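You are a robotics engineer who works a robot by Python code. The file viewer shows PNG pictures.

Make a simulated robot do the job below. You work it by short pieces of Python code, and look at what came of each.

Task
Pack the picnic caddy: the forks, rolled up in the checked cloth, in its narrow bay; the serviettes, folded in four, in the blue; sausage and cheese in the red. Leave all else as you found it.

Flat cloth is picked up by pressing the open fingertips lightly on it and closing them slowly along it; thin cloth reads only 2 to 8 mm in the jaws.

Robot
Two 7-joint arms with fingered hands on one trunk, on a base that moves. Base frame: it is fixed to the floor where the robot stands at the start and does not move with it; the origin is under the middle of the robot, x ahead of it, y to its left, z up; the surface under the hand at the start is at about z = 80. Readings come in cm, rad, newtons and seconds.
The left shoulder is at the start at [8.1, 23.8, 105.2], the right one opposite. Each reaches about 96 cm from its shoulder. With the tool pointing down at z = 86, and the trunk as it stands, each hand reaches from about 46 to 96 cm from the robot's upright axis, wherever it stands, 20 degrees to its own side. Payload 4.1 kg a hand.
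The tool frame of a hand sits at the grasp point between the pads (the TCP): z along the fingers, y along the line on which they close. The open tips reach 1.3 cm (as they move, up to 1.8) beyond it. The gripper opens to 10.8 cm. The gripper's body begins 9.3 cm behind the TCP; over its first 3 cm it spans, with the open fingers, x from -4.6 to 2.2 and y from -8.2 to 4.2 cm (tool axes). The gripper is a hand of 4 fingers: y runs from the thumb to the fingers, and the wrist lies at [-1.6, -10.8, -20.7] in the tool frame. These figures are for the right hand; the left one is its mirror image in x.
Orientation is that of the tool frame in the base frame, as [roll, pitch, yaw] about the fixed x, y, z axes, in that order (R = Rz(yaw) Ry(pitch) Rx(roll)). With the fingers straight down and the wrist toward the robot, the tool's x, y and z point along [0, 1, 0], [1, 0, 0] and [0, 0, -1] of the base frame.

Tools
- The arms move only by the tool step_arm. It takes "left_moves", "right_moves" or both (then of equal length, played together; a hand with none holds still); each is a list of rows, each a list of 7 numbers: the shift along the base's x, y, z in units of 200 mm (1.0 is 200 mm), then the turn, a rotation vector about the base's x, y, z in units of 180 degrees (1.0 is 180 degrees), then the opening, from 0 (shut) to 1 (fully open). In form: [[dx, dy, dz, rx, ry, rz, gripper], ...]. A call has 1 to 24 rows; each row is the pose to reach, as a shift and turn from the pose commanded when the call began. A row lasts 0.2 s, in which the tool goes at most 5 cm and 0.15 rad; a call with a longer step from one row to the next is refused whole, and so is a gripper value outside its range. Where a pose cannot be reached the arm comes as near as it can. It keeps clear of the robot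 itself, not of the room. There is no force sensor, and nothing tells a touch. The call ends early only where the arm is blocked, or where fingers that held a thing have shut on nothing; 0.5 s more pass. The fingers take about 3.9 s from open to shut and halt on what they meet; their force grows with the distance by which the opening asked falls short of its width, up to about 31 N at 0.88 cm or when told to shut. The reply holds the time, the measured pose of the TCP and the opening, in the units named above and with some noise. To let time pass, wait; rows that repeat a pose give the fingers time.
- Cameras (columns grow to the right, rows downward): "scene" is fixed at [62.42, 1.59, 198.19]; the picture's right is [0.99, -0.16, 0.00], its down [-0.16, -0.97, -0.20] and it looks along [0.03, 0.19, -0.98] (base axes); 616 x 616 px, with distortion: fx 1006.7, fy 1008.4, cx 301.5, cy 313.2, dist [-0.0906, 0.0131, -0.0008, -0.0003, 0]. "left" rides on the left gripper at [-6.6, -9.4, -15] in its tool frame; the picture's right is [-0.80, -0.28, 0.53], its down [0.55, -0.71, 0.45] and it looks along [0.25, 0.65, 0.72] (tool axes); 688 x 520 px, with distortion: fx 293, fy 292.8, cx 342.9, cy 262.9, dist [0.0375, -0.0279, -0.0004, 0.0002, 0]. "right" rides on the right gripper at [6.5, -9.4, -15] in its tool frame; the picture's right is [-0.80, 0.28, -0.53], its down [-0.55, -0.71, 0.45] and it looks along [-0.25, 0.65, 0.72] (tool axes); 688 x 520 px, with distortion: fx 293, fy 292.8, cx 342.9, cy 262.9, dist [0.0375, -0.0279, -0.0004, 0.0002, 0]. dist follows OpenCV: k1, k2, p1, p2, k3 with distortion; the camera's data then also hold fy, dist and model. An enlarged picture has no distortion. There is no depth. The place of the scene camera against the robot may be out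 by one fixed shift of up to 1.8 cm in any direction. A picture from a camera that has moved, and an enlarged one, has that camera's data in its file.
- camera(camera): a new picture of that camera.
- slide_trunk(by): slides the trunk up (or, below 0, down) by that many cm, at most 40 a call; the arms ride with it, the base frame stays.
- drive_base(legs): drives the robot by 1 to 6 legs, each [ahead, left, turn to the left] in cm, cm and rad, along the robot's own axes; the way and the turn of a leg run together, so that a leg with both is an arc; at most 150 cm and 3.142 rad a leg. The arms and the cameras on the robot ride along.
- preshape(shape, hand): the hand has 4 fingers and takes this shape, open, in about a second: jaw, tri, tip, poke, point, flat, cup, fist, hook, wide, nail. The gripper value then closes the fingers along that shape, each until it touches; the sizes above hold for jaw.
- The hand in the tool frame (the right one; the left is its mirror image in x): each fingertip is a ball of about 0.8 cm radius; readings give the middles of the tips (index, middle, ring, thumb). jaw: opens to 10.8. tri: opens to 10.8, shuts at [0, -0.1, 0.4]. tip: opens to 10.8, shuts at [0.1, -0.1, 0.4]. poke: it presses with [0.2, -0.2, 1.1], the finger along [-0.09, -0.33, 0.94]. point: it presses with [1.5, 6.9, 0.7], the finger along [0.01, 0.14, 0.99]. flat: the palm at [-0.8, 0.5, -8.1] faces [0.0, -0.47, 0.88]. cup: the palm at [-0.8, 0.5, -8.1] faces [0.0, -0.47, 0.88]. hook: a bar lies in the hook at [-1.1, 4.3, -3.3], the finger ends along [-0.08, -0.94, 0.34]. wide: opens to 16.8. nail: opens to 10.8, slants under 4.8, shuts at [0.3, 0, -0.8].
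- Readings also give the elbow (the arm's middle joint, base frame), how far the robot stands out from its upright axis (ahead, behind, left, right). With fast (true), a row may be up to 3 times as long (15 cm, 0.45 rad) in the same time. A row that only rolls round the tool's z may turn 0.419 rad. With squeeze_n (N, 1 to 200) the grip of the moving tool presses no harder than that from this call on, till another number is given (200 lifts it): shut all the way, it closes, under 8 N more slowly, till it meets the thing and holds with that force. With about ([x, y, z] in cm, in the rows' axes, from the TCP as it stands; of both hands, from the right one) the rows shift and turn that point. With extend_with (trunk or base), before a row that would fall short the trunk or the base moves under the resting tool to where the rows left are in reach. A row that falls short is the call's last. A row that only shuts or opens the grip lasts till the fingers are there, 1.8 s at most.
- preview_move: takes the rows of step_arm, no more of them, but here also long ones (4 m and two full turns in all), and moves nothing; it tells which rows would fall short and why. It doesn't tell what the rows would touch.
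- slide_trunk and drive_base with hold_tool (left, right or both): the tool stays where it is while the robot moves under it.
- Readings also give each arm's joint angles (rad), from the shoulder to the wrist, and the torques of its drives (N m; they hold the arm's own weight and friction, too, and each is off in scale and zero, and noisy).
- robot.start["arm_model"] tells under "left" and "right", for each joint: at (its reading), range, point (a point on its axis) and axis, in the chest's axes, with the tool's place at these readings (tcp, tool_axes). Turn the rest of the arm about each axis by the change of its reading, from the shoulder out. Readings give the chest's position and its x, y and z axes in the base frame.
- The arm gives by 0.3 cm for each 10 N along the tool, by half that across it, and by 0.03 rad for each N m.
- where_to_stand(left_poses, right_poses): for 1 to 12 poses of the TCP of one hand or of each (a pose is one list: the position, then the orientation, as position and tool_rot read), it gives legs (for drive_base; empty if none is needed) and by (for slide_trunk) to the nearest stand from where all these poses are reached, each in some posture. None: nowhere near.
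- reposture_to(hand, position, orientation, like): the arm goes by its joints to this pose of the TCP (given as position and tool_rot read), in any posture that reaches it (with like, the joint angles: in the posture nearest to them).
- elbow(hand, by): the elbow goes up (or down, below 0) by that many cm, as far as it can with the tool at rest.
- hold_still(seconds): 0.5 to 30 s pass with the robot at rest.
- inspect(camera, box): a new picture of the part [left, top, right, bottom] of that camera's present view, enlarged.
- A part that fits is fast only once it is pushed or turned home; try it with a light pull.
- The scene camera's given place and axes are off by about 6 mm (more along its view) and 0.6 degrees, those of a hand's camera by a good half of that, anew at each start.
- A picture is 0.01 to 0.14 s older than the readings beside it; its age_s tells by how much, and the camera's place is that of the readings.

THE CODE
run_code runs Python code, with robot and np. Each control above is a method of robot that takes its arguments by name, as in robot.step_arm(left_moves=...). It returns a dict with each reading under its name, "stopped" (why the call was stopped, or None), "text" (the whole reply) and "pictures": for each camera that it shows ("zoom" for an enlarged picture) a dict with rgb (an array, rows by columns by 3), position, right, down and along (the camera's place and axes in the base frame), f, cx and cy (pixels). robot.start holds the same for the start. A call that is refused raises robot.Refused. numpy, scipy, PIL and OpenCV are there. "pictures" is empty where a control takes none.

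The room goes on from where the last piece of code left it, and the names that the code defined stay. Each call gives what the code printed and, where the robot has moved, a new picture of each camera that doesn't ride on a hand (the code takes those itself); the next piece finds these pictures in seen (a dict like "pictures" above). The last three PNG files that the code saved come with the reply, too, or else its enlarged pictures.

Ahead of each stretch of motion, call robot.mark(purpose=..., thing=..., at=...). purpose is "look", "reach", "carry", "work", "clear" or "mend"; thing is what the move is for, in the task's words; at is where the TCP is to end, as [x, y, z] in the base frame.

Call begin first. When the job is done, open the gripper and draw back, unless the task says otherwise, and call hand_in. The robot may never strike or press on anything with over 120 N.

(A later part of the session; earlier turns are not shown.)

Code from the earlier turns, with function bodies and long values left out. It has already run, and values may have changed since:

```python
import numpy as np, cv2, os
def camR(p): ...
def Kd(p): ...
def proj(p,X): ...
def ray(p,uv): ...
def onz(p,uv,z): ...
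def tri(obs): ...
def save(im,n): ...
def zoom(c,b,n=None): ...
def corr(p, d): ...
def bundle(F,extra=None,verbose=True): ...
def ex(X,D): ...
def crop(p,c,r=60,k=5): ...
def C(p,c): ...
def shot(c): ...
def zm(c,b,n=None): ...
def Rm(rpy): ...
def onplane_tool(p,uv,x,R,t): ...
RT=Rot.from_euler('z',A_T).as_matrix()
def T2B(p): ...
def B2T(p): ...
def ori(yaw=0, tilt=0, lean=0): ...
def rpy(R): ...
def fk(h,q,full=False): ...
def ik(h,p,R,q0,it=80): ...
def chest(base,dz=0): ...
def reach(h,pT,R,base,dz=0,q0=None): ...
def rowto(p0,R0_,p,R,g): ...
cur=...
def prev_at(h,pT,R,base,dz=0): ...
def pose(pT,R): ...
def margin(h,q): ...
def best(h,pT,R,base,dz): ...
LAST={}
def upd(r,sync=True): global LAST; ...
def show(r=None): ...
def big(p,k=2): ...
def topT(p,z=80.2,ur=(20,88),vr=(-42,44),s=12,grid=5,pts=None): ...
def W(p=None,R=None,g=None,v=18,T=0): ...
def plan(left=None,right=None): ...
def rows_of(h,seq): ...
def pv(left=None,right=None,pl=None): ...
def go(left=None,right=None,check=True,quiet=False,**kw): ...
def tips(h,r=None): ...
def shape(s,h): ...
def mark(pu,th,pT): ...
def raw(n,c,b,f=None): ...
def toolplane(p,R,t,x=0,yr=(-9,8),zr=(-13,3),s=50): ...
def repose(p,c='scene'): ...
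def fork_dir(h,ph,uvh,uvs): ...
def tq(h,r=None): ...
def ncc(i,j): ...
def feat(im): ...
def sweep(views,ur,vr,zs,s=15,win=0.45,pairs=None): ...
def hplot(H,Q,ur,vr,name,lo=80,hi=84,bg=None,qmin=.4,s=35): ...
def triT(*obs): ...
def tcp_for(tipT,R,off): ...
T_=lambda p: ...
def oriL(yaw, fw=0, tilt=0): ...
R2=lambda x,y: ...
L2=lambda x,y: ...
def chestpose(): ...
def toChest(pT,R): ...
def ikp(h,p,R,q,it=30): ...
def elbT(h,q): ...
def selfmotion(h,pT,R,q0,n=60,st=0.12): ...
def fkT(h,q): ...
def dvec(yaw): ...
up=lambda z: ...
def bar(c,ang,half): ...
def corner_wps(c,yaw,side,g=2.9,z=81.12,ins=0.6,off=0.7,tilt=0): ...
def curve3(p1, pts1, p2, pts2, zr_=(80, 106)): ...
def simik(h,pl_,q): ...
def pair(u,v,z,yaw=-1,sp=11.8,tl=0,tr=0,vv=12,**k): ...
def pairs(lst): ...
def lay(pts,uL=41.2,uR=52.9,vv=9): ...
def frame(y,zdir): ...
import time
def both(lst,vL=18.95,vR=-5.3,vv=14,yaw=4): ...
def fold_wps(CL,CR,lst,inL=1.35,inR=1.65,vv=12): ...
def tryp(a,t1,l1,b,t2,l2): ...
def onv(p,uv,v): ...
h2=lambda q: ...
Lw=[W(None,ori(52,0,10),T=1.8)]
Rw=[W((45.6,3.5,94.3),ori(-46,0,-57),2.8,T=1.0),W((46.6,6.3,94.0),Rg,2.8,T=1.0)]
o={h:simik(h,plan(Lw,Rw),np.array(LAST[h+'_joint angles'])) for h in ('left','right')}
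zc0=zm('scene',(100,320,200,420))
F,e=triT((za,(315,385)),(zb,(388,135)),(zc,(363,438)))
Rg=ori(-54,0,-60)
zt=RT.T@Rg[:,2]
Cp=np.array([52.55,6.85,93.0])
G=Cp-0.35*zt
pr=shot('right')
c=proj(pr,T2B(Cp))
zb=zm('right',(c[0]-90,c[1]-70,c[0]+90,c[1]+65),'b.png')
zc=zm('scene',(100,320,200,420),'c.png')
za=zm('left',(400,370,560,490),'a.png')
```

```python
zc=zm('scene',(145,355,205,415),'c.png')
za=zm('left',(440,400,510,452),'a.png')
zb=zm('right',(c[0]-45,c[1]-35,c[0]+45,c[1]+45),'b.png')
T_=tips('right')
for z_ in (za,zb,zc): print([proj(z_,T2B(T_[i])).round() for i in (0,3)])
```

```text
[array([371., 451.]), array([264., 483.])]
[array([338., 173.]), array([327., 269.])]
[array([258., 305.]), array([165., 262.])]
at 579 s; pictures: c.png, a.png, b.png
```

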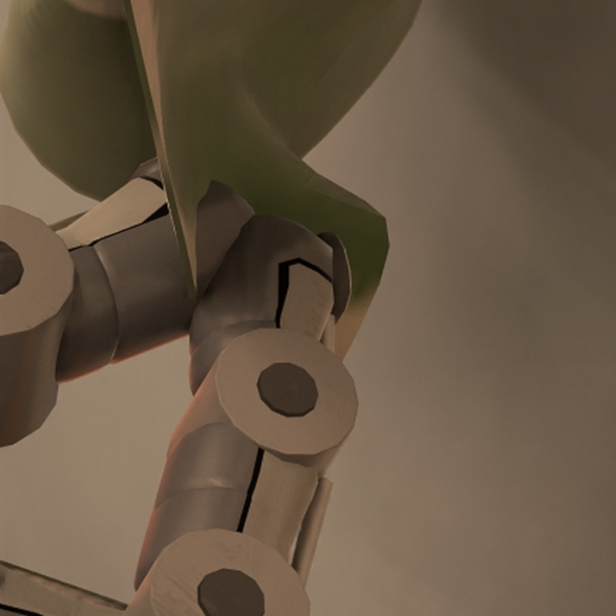

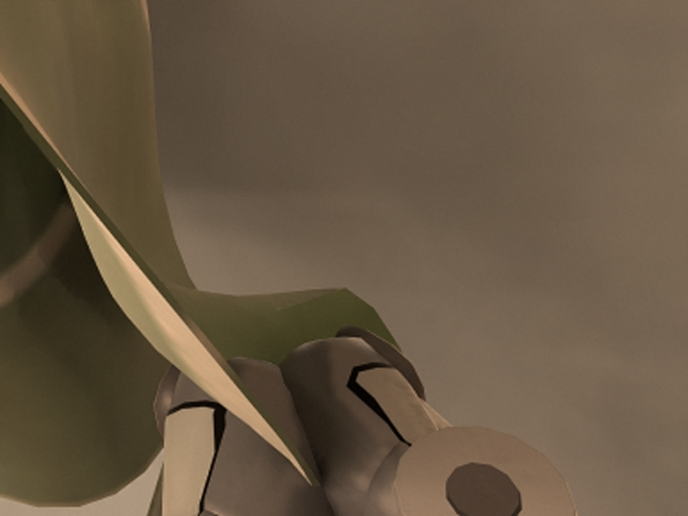

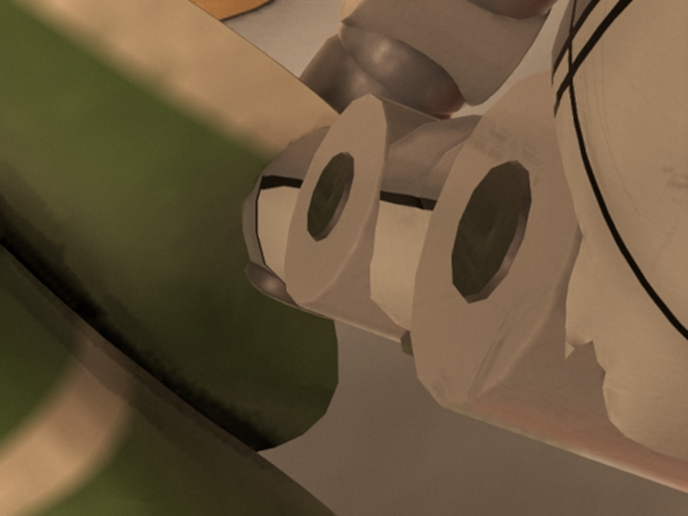

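```python
Lw=[W((52,16,112.5),ori(34,0,8),v=13),W((48,17.5,111),ori(14,0,4),v=13),W((44,18.2,109.5),ori(-5,0,0),v=11)]
Rw=[W((50.5,1.5,98),ori(-32,0,-42),v=13),W((47.3,-3,104),ori(-10,0,-20),v=13),W((44,-4.3,109.5),ori(5,0,0),v=11)]
print(pv(Lw,Rw)[2][:60])
o={h:simik(h,plan(Lw,Rw),np.array(LAST[h+'_joint angles'])) for h in ('left','right')};print([(o[h][-1],o[h][:,5].max(),o[h][:,5].min()) for h in o])
assert max(o[h][:,5].max() for h in o)<-0.4
mark('work','green serviette',(44,-4.3,109.5))
r=go(Lw,Rw)
pl_=shot('left');pr=shot('right');save(big(pl_),'a.png');save(big(pr),'b.png')
z5=zm('scene',(0,220,330,550),'c.png')
```

```text
every row is in reach
left fingertips at the last pose, as n
[(array([ 1.63,  1.24, -1.47,  2.48,  1.06, -1.31,  1.62]), np.float64(-1.3084587320121572), np.float64(-1.756360475190988)), (array([ 1.03,  0.55, -0.66,  2.37,  0.79, -2.15,  1.32]), np.float64(-1.5097444459907132), np.float64(-2.1508910439577313))]
left N 15 t 582.6 T [ 44.04  18.16 109.47] err [ 0.04 -0.04 -0.03] rerr [-0.2  0.1  0.2] gap 0.34 q [ 1.64  1.24 -1.47  2.49  1.06 -1.31  1.63]
right N 15 t 582.6 T [ 43.98  -4.32 109.48] err [-0.02 -0.02 -0.02] rerr [ 0.1 -0.1  0.1] gap 0.23 q [ 1.24  0.82 -0.92  2.42  0.98 -1.86  1.55]
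at 584 s; pictures: scene, a.png, b.png, c.png
```

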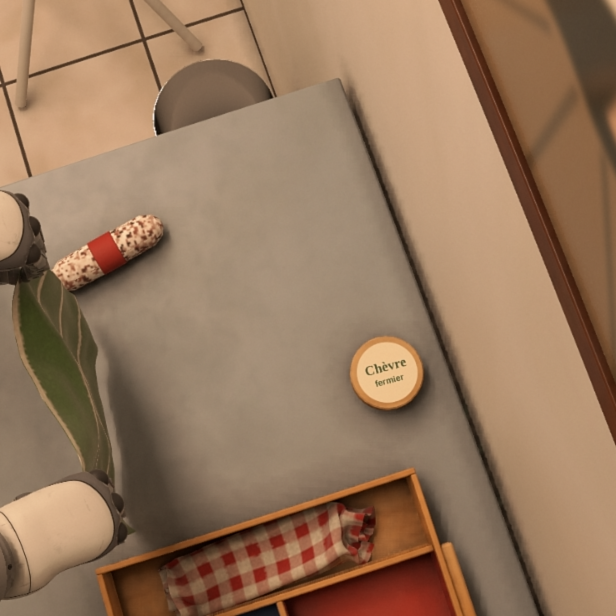

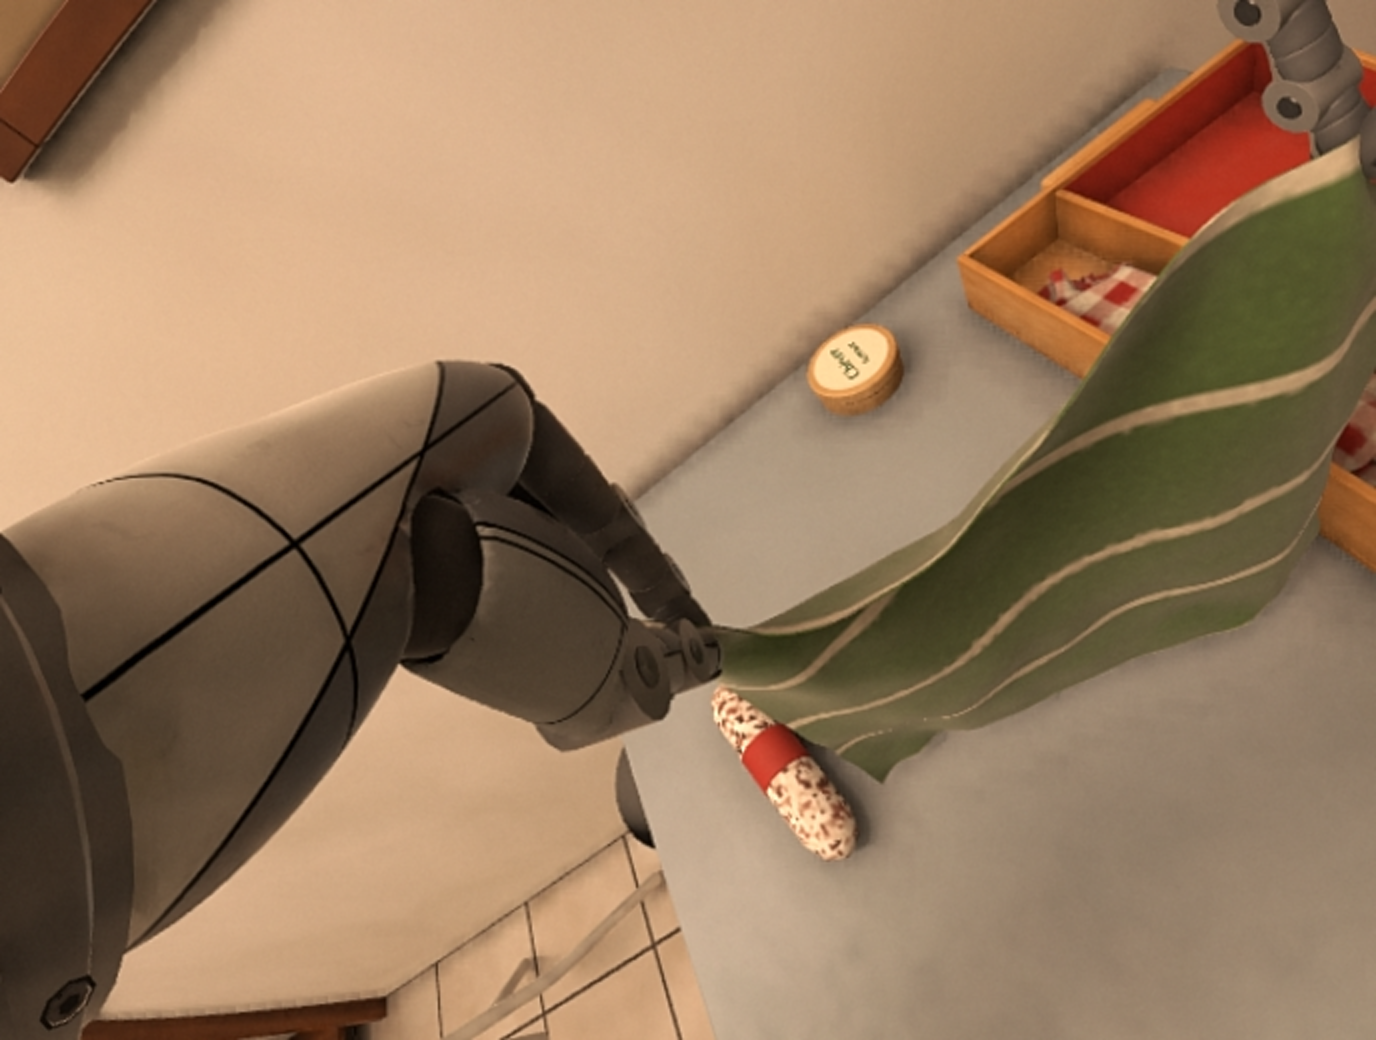

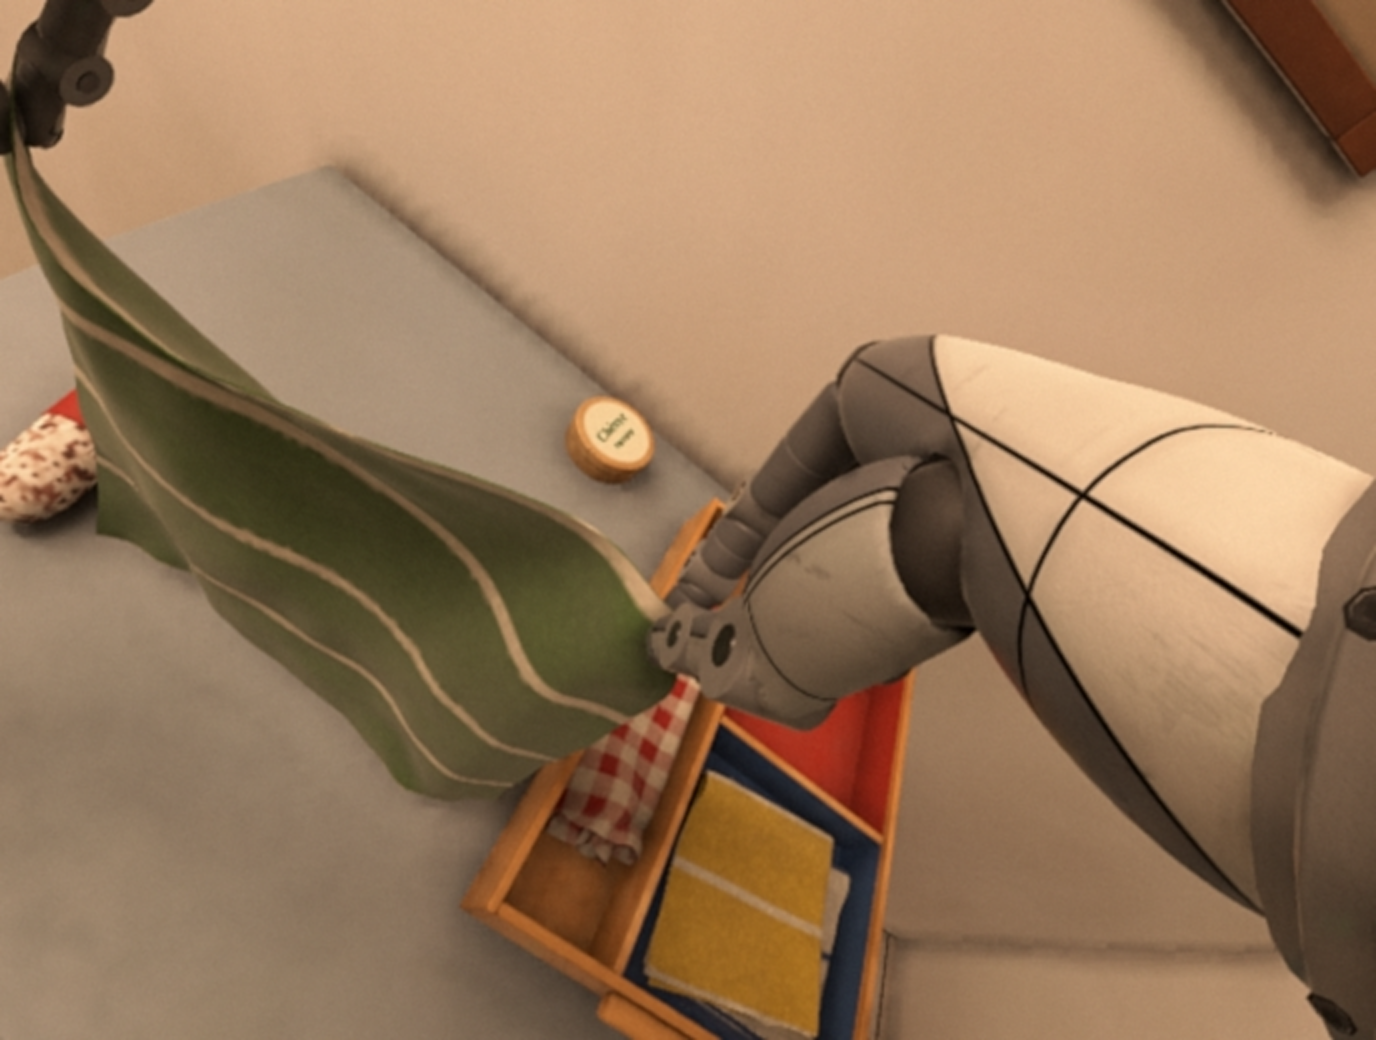

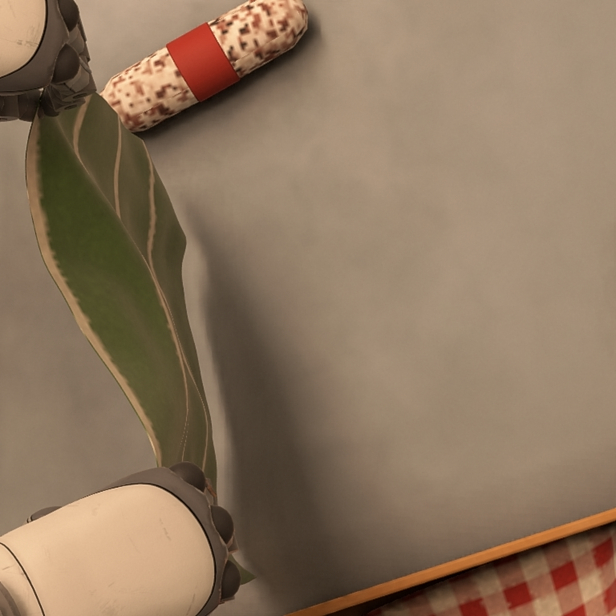

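```python
E=curve3(z5,[(38,120),(28,150),(26,190),(35,235),(55,285),(85,335),(115,385),(140,425),(155,462)],pl_,np.array([(715,628),(780,634),(840,615),(900,582),(950,545),(1000,485),(1050,425),(1100,350),(1150,288),(1200,228),(1260,185),(1320,155),(1358,137)])/2,(100,115))
print(E)
P_=np.vstack([tips('left')[[0,3]].mean(0)+up(.6),E[:,:3],tips('right')[[0,3]].mean(0)+up(.6)]);print(P_[[0,-1]],np.linalg.norm(np.diff(P_,axis=0),axis=1).round(1),np.linalg.norm(np.diff(P_,axis=0),axis=1).sum())
print('bottom left',triT((pl_,h2((884,783))),(pr,h2((99,535)))))
print('bottom right',B2T(onz(z5,(257,578),82)))
```

```text
[[ 43.89  17.12 109.78   1.91]
 [ 42.98  15.89 109.57   0.18]
 [ 42.27  14.09 109.24   0.15]
 [ 42.04  11.86 109.03   0.25]
 [ 42.34   9.13 109.27   0.16]
 [ 43.09   6.28 109.54   0.26]
 [ 43.91   3.43 110.17   0.17]
 [ 44.51   1.23 110.26   0.22]
 [ 44.67  -0.65 110.17   0.28]]
[[ 44.11  17.94 109.92]
 [ 43.98  -4.09 109.87]] [0.9 1.5 2.  2.3 2.8 3.  3.  2.3 1.9 3.5] 23.054348269936213
bottom left (array([44.15, 19.63, 83.62]), [0.14, 0.14])
bottom right [43.28 -6.53 82.  ]
at 584 s; pictures: none, as the robot has not moved
```

```python
mark('work','green serviette',(56,18.4,101))
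r=go(**both([(43.8,107.8,-3),(44.6,106.4,-4),(48,106.4,-6),(52,104.6,-10),(56,100.7,-12)],vL=18.5,vR=-4.85,vv=10))
pl_=shot('left');pr=shot('right');save(big(pl_),'a.png');save(big(pr),'b.png')
zc=zm('scene',(20,240,320,540),'c.png')
```

```text
left N 10 t 586.1 T [ 55.99  18.56 100.65] err [-0.01  0.06 -0.05] rerr [ 0.1 -0.1 -0.1] gap 0.32 q [ 1.54  1.02 -1.53  1.97  1.21 -1.17  1.31]
right N 10 t 586.1 T [ 55.96  -4.86 100.76] err [-0.04 -0.01  0.06] rerr [-0.  0.  0.] gap 0.25 q [ 1.27  0.77 -1.1   1.91  1.06 -1.54  1.28]
at 586 s; pictures: scene, a.png, b.png, c.png
```

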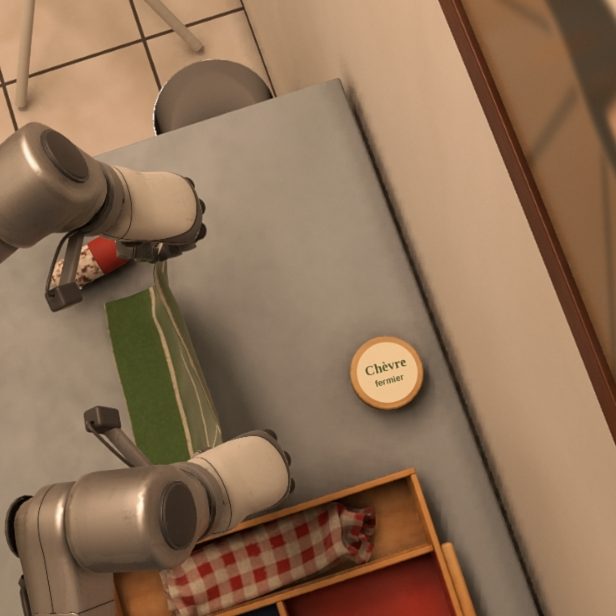

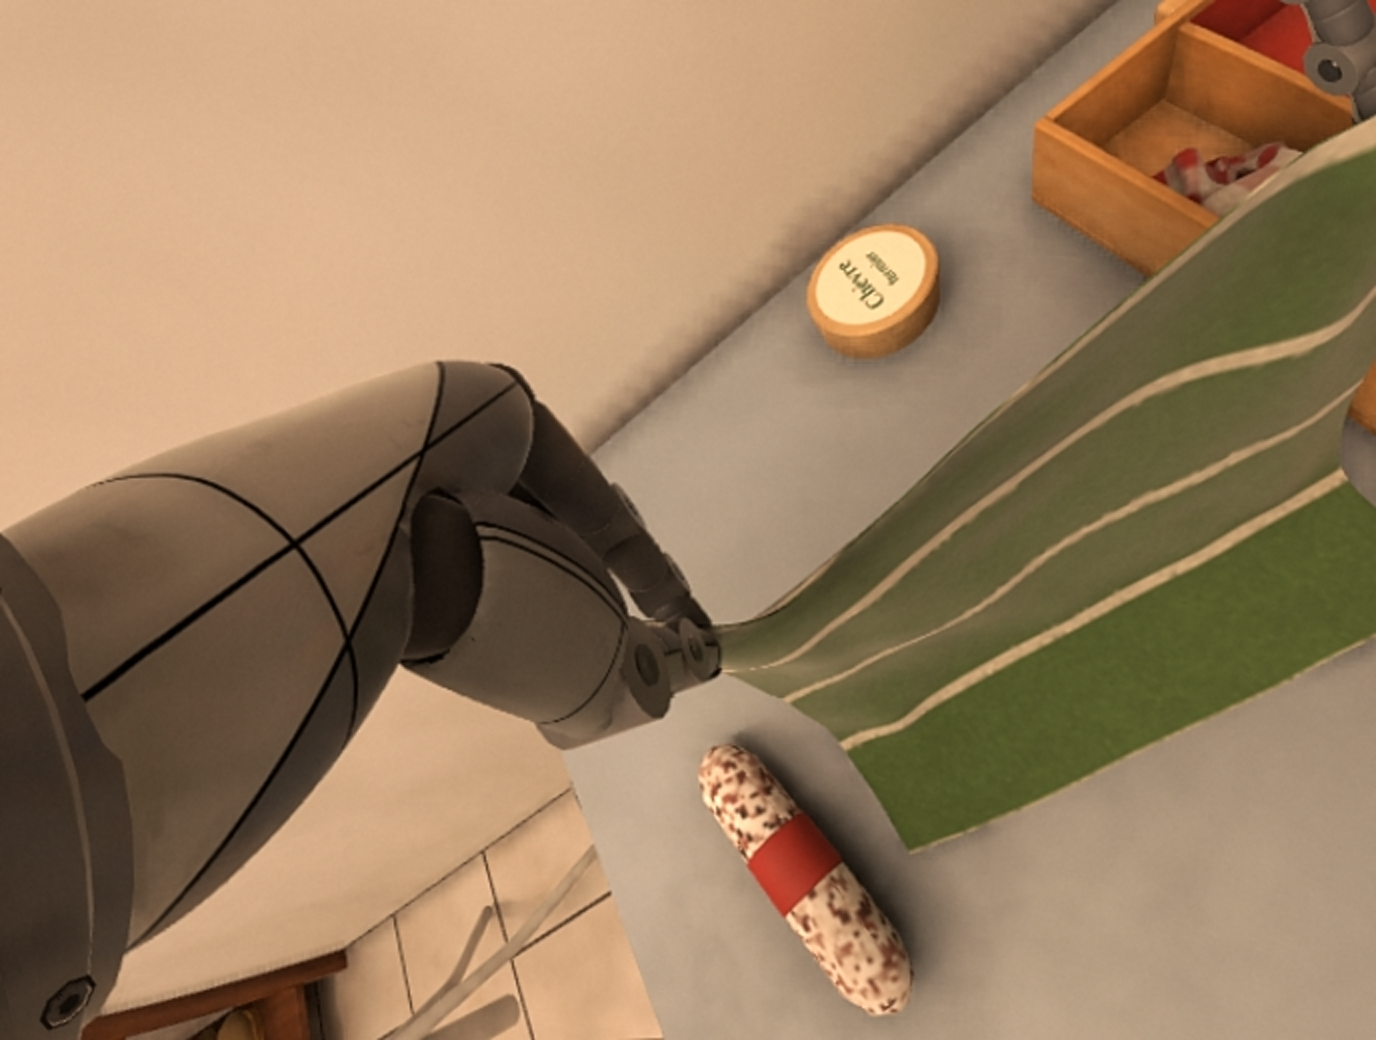

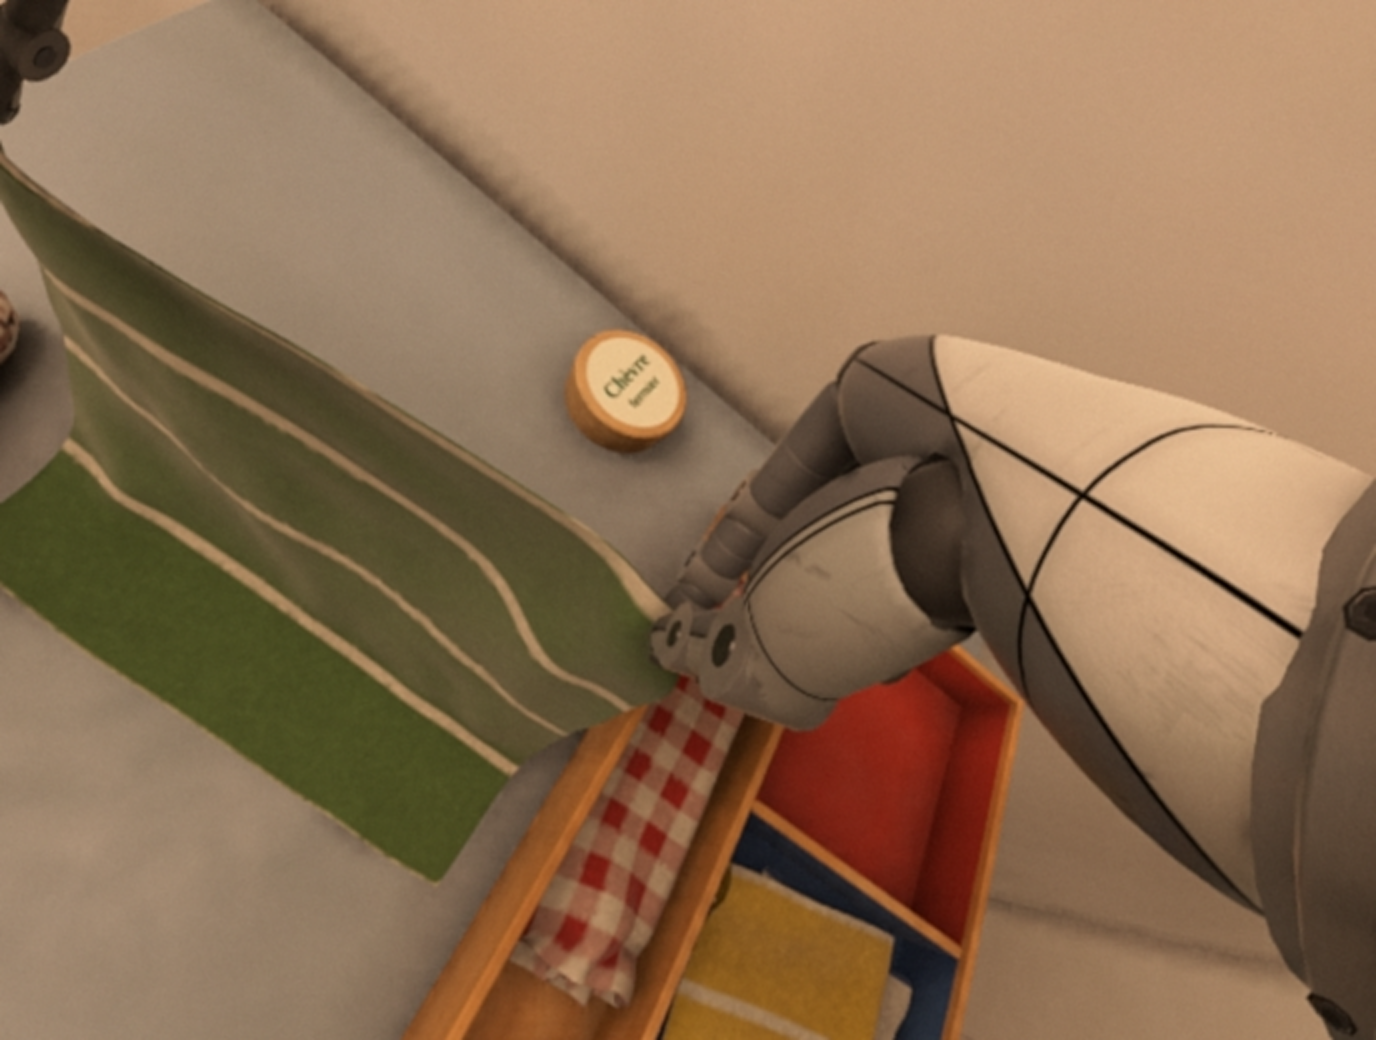

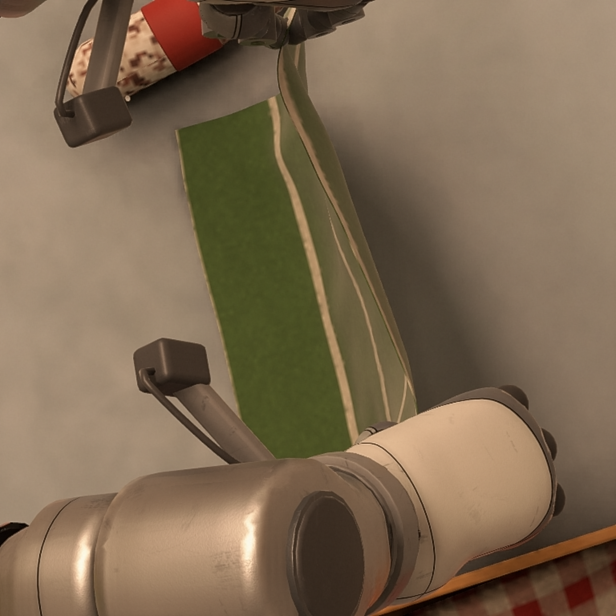

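```python
print('left',B2T(onz(zc,(176,130),80.25)),B2T(onz(pl_,h2((910,853)),80.25)))
print('right',B2T(onz(pr,h2((437,883)),80.25)))
print('hem',[B2T(onz(zc,q,80.25)).round(1) for q in [(185,195),(200,260),(220,345),(238,412)]])
print('stripe',[B2T(onz(zc,q,80.4)).round(1) for q in [(273,99),(290,185),(320,290),(352,440)]],B2T(onz(pr,h2((516,773)),80.4)))
print('top edge',curve3(zc,[(281,60),(285,100),(305,150),(335,210),(365,280),(390,340),(408,385)],pr,np.array([(0,152),(60,200),(150,255),(260,322),(380,398),(500,472),(580,522),(630,565),(668,608)])/2,(95,104)))
za=zm('left',(300,280,410,362),'a.png');zb=zm('right',(290,270,400,352),'b.png')
```

```text
left [47.27 20.43 80.25] [47.38 20.45 80.25]
right [45.42 -6.65 80.25]
hem [array([46.6, 16.5, 80.2]), array([46.4, 12.6, 80.2]), array([46. ,  7.4, 80.2]), array([45.9,  3.4, 80.2])]
stripe [array([53.2, 20.3, 80.4]), array([52.7, 15.1, 80.4]), array([52.5,  8.6, 80.4]), array([51.6, -0.2, 80.4])] [51.61 -7.08 80.4 ]
top edge [[ 55.57  17.04 100.28   6.01]
 [ 55.25  14.67 101.75   0.08]
 [ 55.43  11.99 101.81   0.2 ]
 [ 55.9    8.79 101.54   0.41]
 [ 56.23   5.09 101.57   0.26]
 [ 56.49   1.96 101.72   0.12]
 [ 56.64  -0.34 101.75   0.07]]
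at 586 s; pictures: a.png, b.png
```

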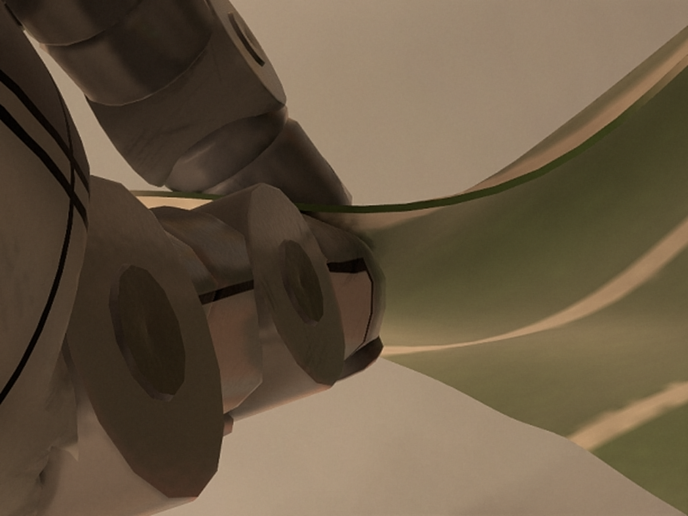

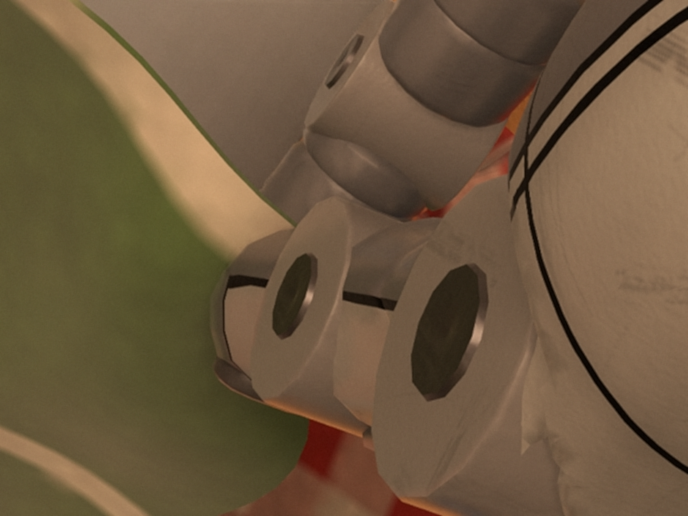

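```python
k=fold_wps((47.3,20.44),(45.42,-6.65),[(13,96.0,-8),(14.8,90.6,5),(9.3,88.8,22),(3.9,85.6,35),(0.9,82.8,40)],inL=1.95,inR=1.85)
print([w['p'].round(1) for w in k['left']],[w['p'].round(1) for w in k['right']])
print(pv(**k)[2][:60])
o={h:simik(h,plan(**k),np.array(LAST[h+'_joint angles'])) for h in ('left','right')};print([(o[h][-1],o[h][:,5].max(),o[h][:,5].min()) for h in o])
assert max(o[h][:,5].max() for h in o)<-0.4
mark('work','green serviette',k['left'][-1]['p'])
r=go(**k)
pl_=shot('left');pr=shot('right');save(big(pl_),'a.png');save(big(pr),'b.png')
zc=zm('scene',(40,240,340,540),'c.png')
```

```text
[array([60.1, 17.6, 96. ]), array([61.9, 17.5, 90.6]), array([56.4, 17.9, 88.8]), array([51.1, 18.2, 85.6]), array([48.1, 18.4, 82.8])] [array([58.5, -5.7, 96. ]), array([60.3, -5.8, 90.6]), array([54.8, -5.4, 88.8]), array([49.4, -5.1, 85.6]), array([46.4, -4.9, 82.8])]
every row is in reach
left fingertips at the last pose, as n
[(array([ 0.72,  0.93, -1.61,  1.98, -0.74, -1.24,  2.02]), np.float64(-0.9564565998988872), np.float64(-1.2365602335635386)), (array([ 0.75,  0.64, -1.65,  1.96, -0.61, -1.64,  1.85]), np.float64(-1.3602443176654468), np.float64(-1.6350427854043617))]
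left N 15 t 590.1 T [48.03 18.44 82.73] err [-0.03  0.01 -0.07] rerr [-0.2  0.1  0. ] gap 0.3 q [ 0.72  0.93 -1.61  1.98 -0.74 -1.24  2.01]
right N 15 t 590.1 T [46.41 -4.86 82.79] err [-0.03  0.01 -0.01] rerr [-0.3  0.2 -0.1] gap 0.21 q [ 0.74  0.64 -1.63  1.97 -0.62 -1.63  1.83]
at 590 s; pictures: scene, a.png, b.png, c.png
```

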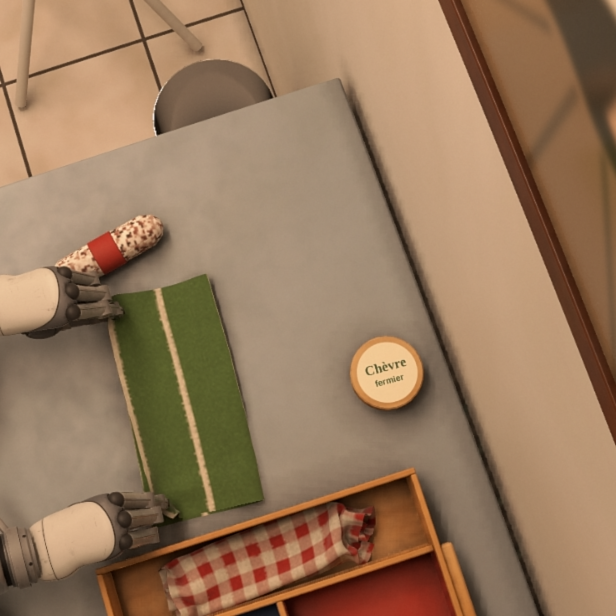

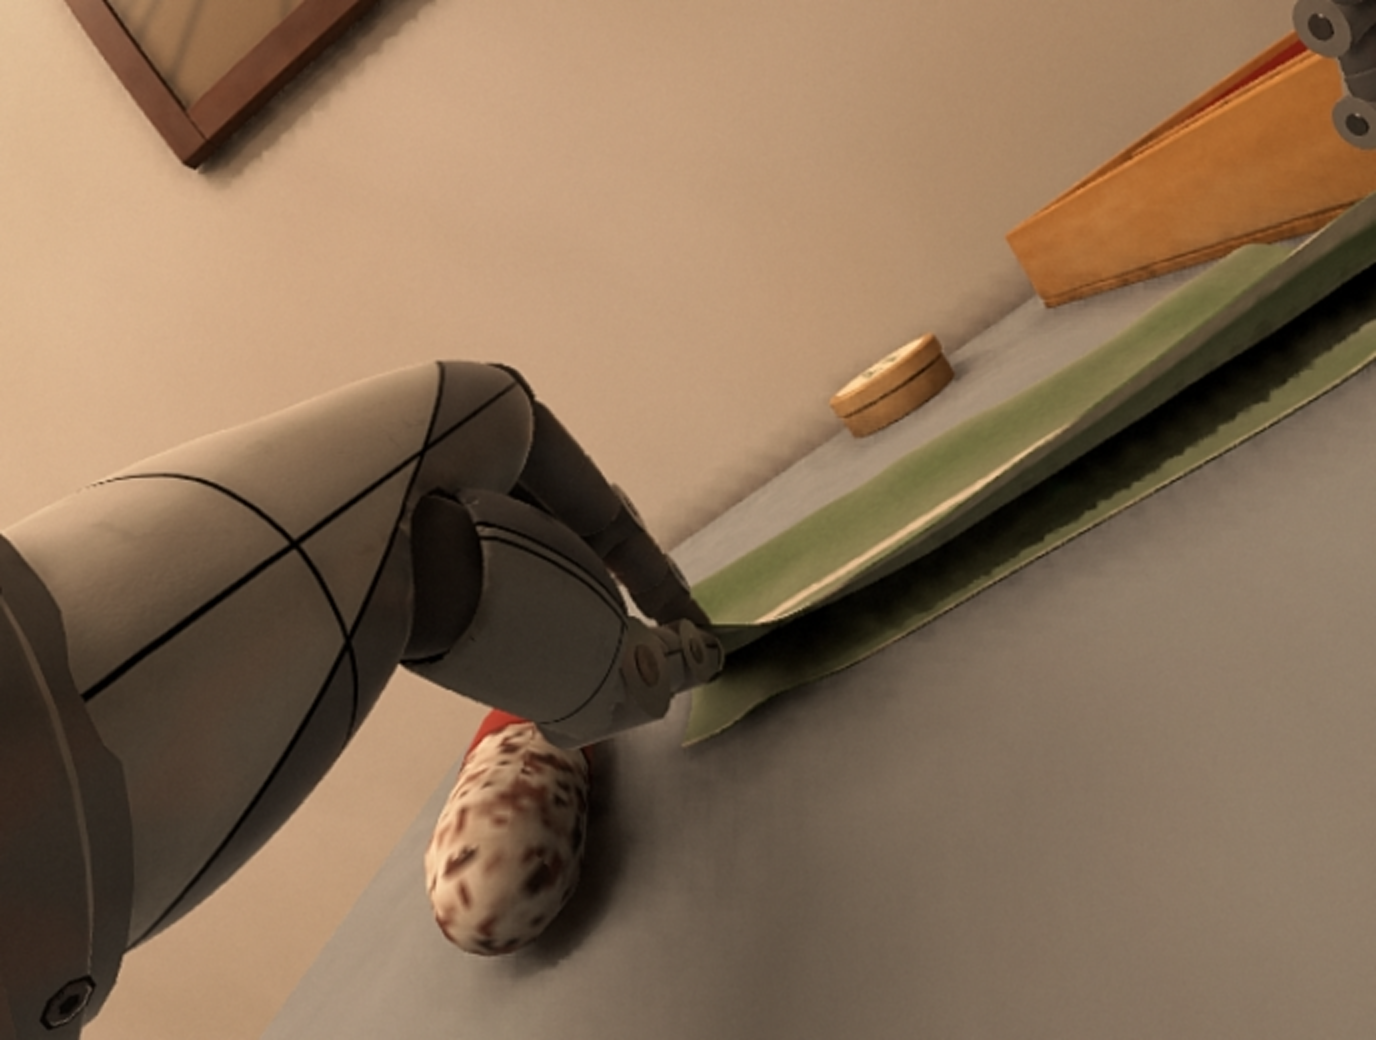

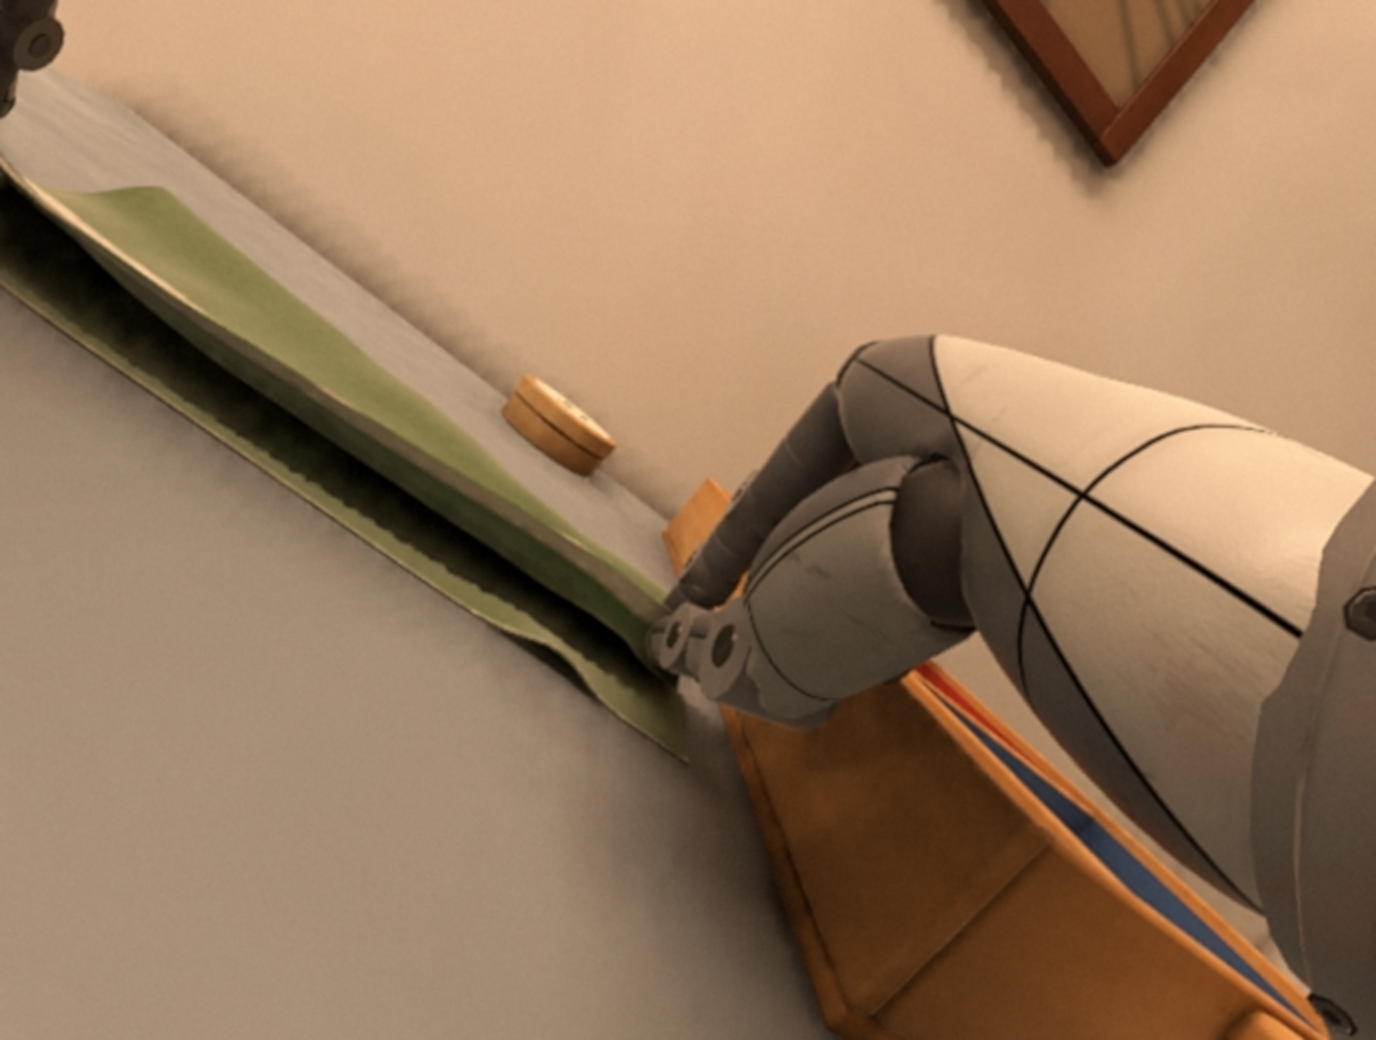

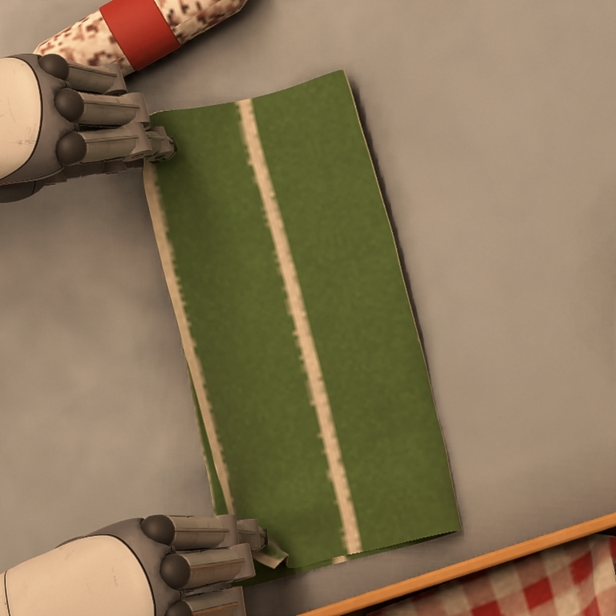

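```python
print('top stripe',[B2T(onz(zc,q,80.7)).round(1) for q in [(245,101),(270,205),(300,330),(330,450),(352,552)]],'bottom stripe',B2T(onz(zc,(340,562),80.3)).round(1))
print('crease',[B2T(onz(zc,q,81)).round(1) for q in [(344,70),(385,215),(420,345),(459,530)]])
print('top edge',curve3(zc,[(144,175),(155,240),(175,320),(198,400),(215,460),(227,505)],pr,np.array([(0,160),(60,218),(150,285),(260,362),(380,428),(500,497),(580,545),(640,592),(668,610)])/2,(80,87)))
zc2=zm('scene',(130,470,220,540),'c.png')
```

```text
top stripe [array([54. , 19.9, 80.7]), array([53.5, 13.5, 80.7]), array([52.9,  6. , 80.7]), array([52.5, -1.1, 80.7]), array([51.9, -7. , 80.7])] bottom stripe [51.1 -7.3 80.3]
crease [array([60.1, 19.7, 81. ]), array([59.7, 10.7, 81. ]), array([59.2,  2.9, 81. ]), array([58. , -7.8, 81. ])]
top edge [[47.3  17.12 82.61 25.04]
 [46.77 13.35 82.37  0.4 ]
 [46.52  8.58 82.4   0.53]
 [46.5   3.76 82.97  0.25]
 [46.46  0.24 83.3   0.32]
 [46.36 -2.34 83.3   0.31]]
at 590 s; pictures: c.png
```

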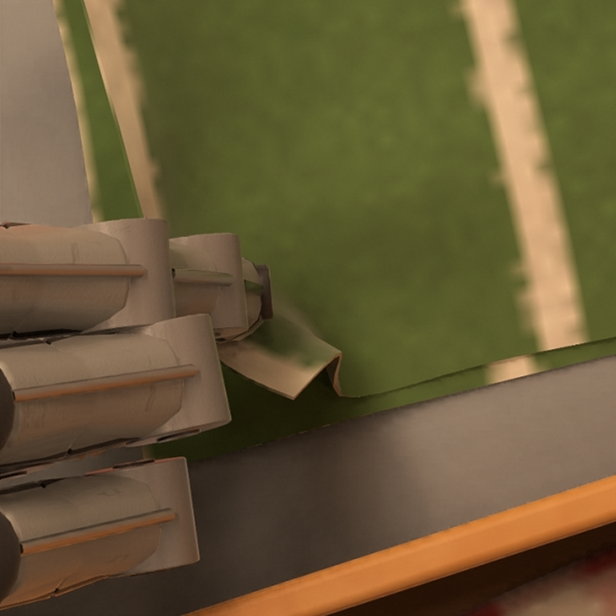

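```python
n4=dvec(-4);pL=B2T(cur['left'][0]);pR=B2T(cur['right'][0])
def try2(a,t1,b,t2):
    Lw=[W(pL-0.1*n4-up(.1),None,1.9,T=1.0),W(pL-2.9*n4+up(.8),None,2.4,v=7),W(pL-2.6*n4+np.array([0,-1,7]),ori(-a-5,t1),3.0),W((45.5,12.5,91),ori(-b-5,t2),3.2),W((46.3,8.4,89),ori(-93,0),3.4)]
    Rw=[W(pR-0.25*n4-up(.1),None,1.9,T=1.0),W(pR-3.0*n4+up(.8),None,2.4,v=7),W(pR+np.array([0.5,1,7]),ori(a,t1),3.2),W((53,1.5,90),ori(b,t2),3.8),W((58.0,5.9,86),ori(85,0),4.2)]
    pl=plan(Lw,Rw)
    return Lw,Rw,{h:simik(h,pl,np.array(LAST[h+'_joint angles'])) for h in ('left','right')}
for args in [(5,12,38,-4),(2,8,34,-8),(0,5,30,-12)]:
    Lw,Rw,o=try2(*args);print(args,[(o[h][-1],o[h][:,5].max().round(2)) for h in o])
    if max(o[h][:,5].max() for h in o)<-0.6: break
else: raise RuntimeError
mark('clear','green serviette',Rw[1]['p'])
r=go(Lw[:1],Rw[:1],quiet=True)
mark('reach','green serviette, middle of the strip',Rw[-1]['p'])
r=go(Lw[1:],Rw[1:])
pl_=shot('left');pr=shot('right');save(big(pl_),'a.png');save(big(pr),'b.png')
save(np.hstack([topT(pl_,80.5,(40,66),(-10,26),18,2),topT(pr,80.5,(40,66),(-10,26),18,2)]),'c.png')
```

```text
(5, 12, 38, -4) [(array([ 1.52,  0.88, -1.73,  1.93,  1.9 , -0.52, -0.56]), np.float64(-0.38)), (array([ 1.26,  0.55, -1.31,  1.4 ,  1.69, -0.84, -0.52]), np.float64(-0.77))]
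(2, 8, 34, -8) [(array([ 1.43,  0.89, -1.61,  1.93,  1.81, -0.61, -0.51]), np.float64(-0.54)), (array([ 1.2 ,  0.53, -1.21,  1.4 ,  1.6 , -0.92, -0.51]), np.float64(-0.88))]
(0, 5, 30, -12) [(array([ 1.35,  0.9 , -1.51,  1.93,  1.75, -0.68, -0.48]), np.float64(-0.64)), (array([ 1.16,  0.51, -1.14,  1.4 ,  1.55, -0.97, -0.51]), np.float64(-0.95))]
left N 24 t 598.1 T [46.27  8.36 88.93] err [-0.03 -0.04 -0.07] rerr [-0.1  0.1  0.1] gap 3.31 q [ 1.34  0.9  -1.5   1.96  1.72 -0.69 -0.46]
right N 24 t 598.1 T [58.    5.98 86.02] err [-0.    0.08  0.02] rerr [-0.1 -0.1  0.1] gap 4.24 q [ 1.15  0.52 -1.12  1.43  1.52 -0.98 -0.49]
at 598 s; pictures: scene, a.png, b.png, c.png
```

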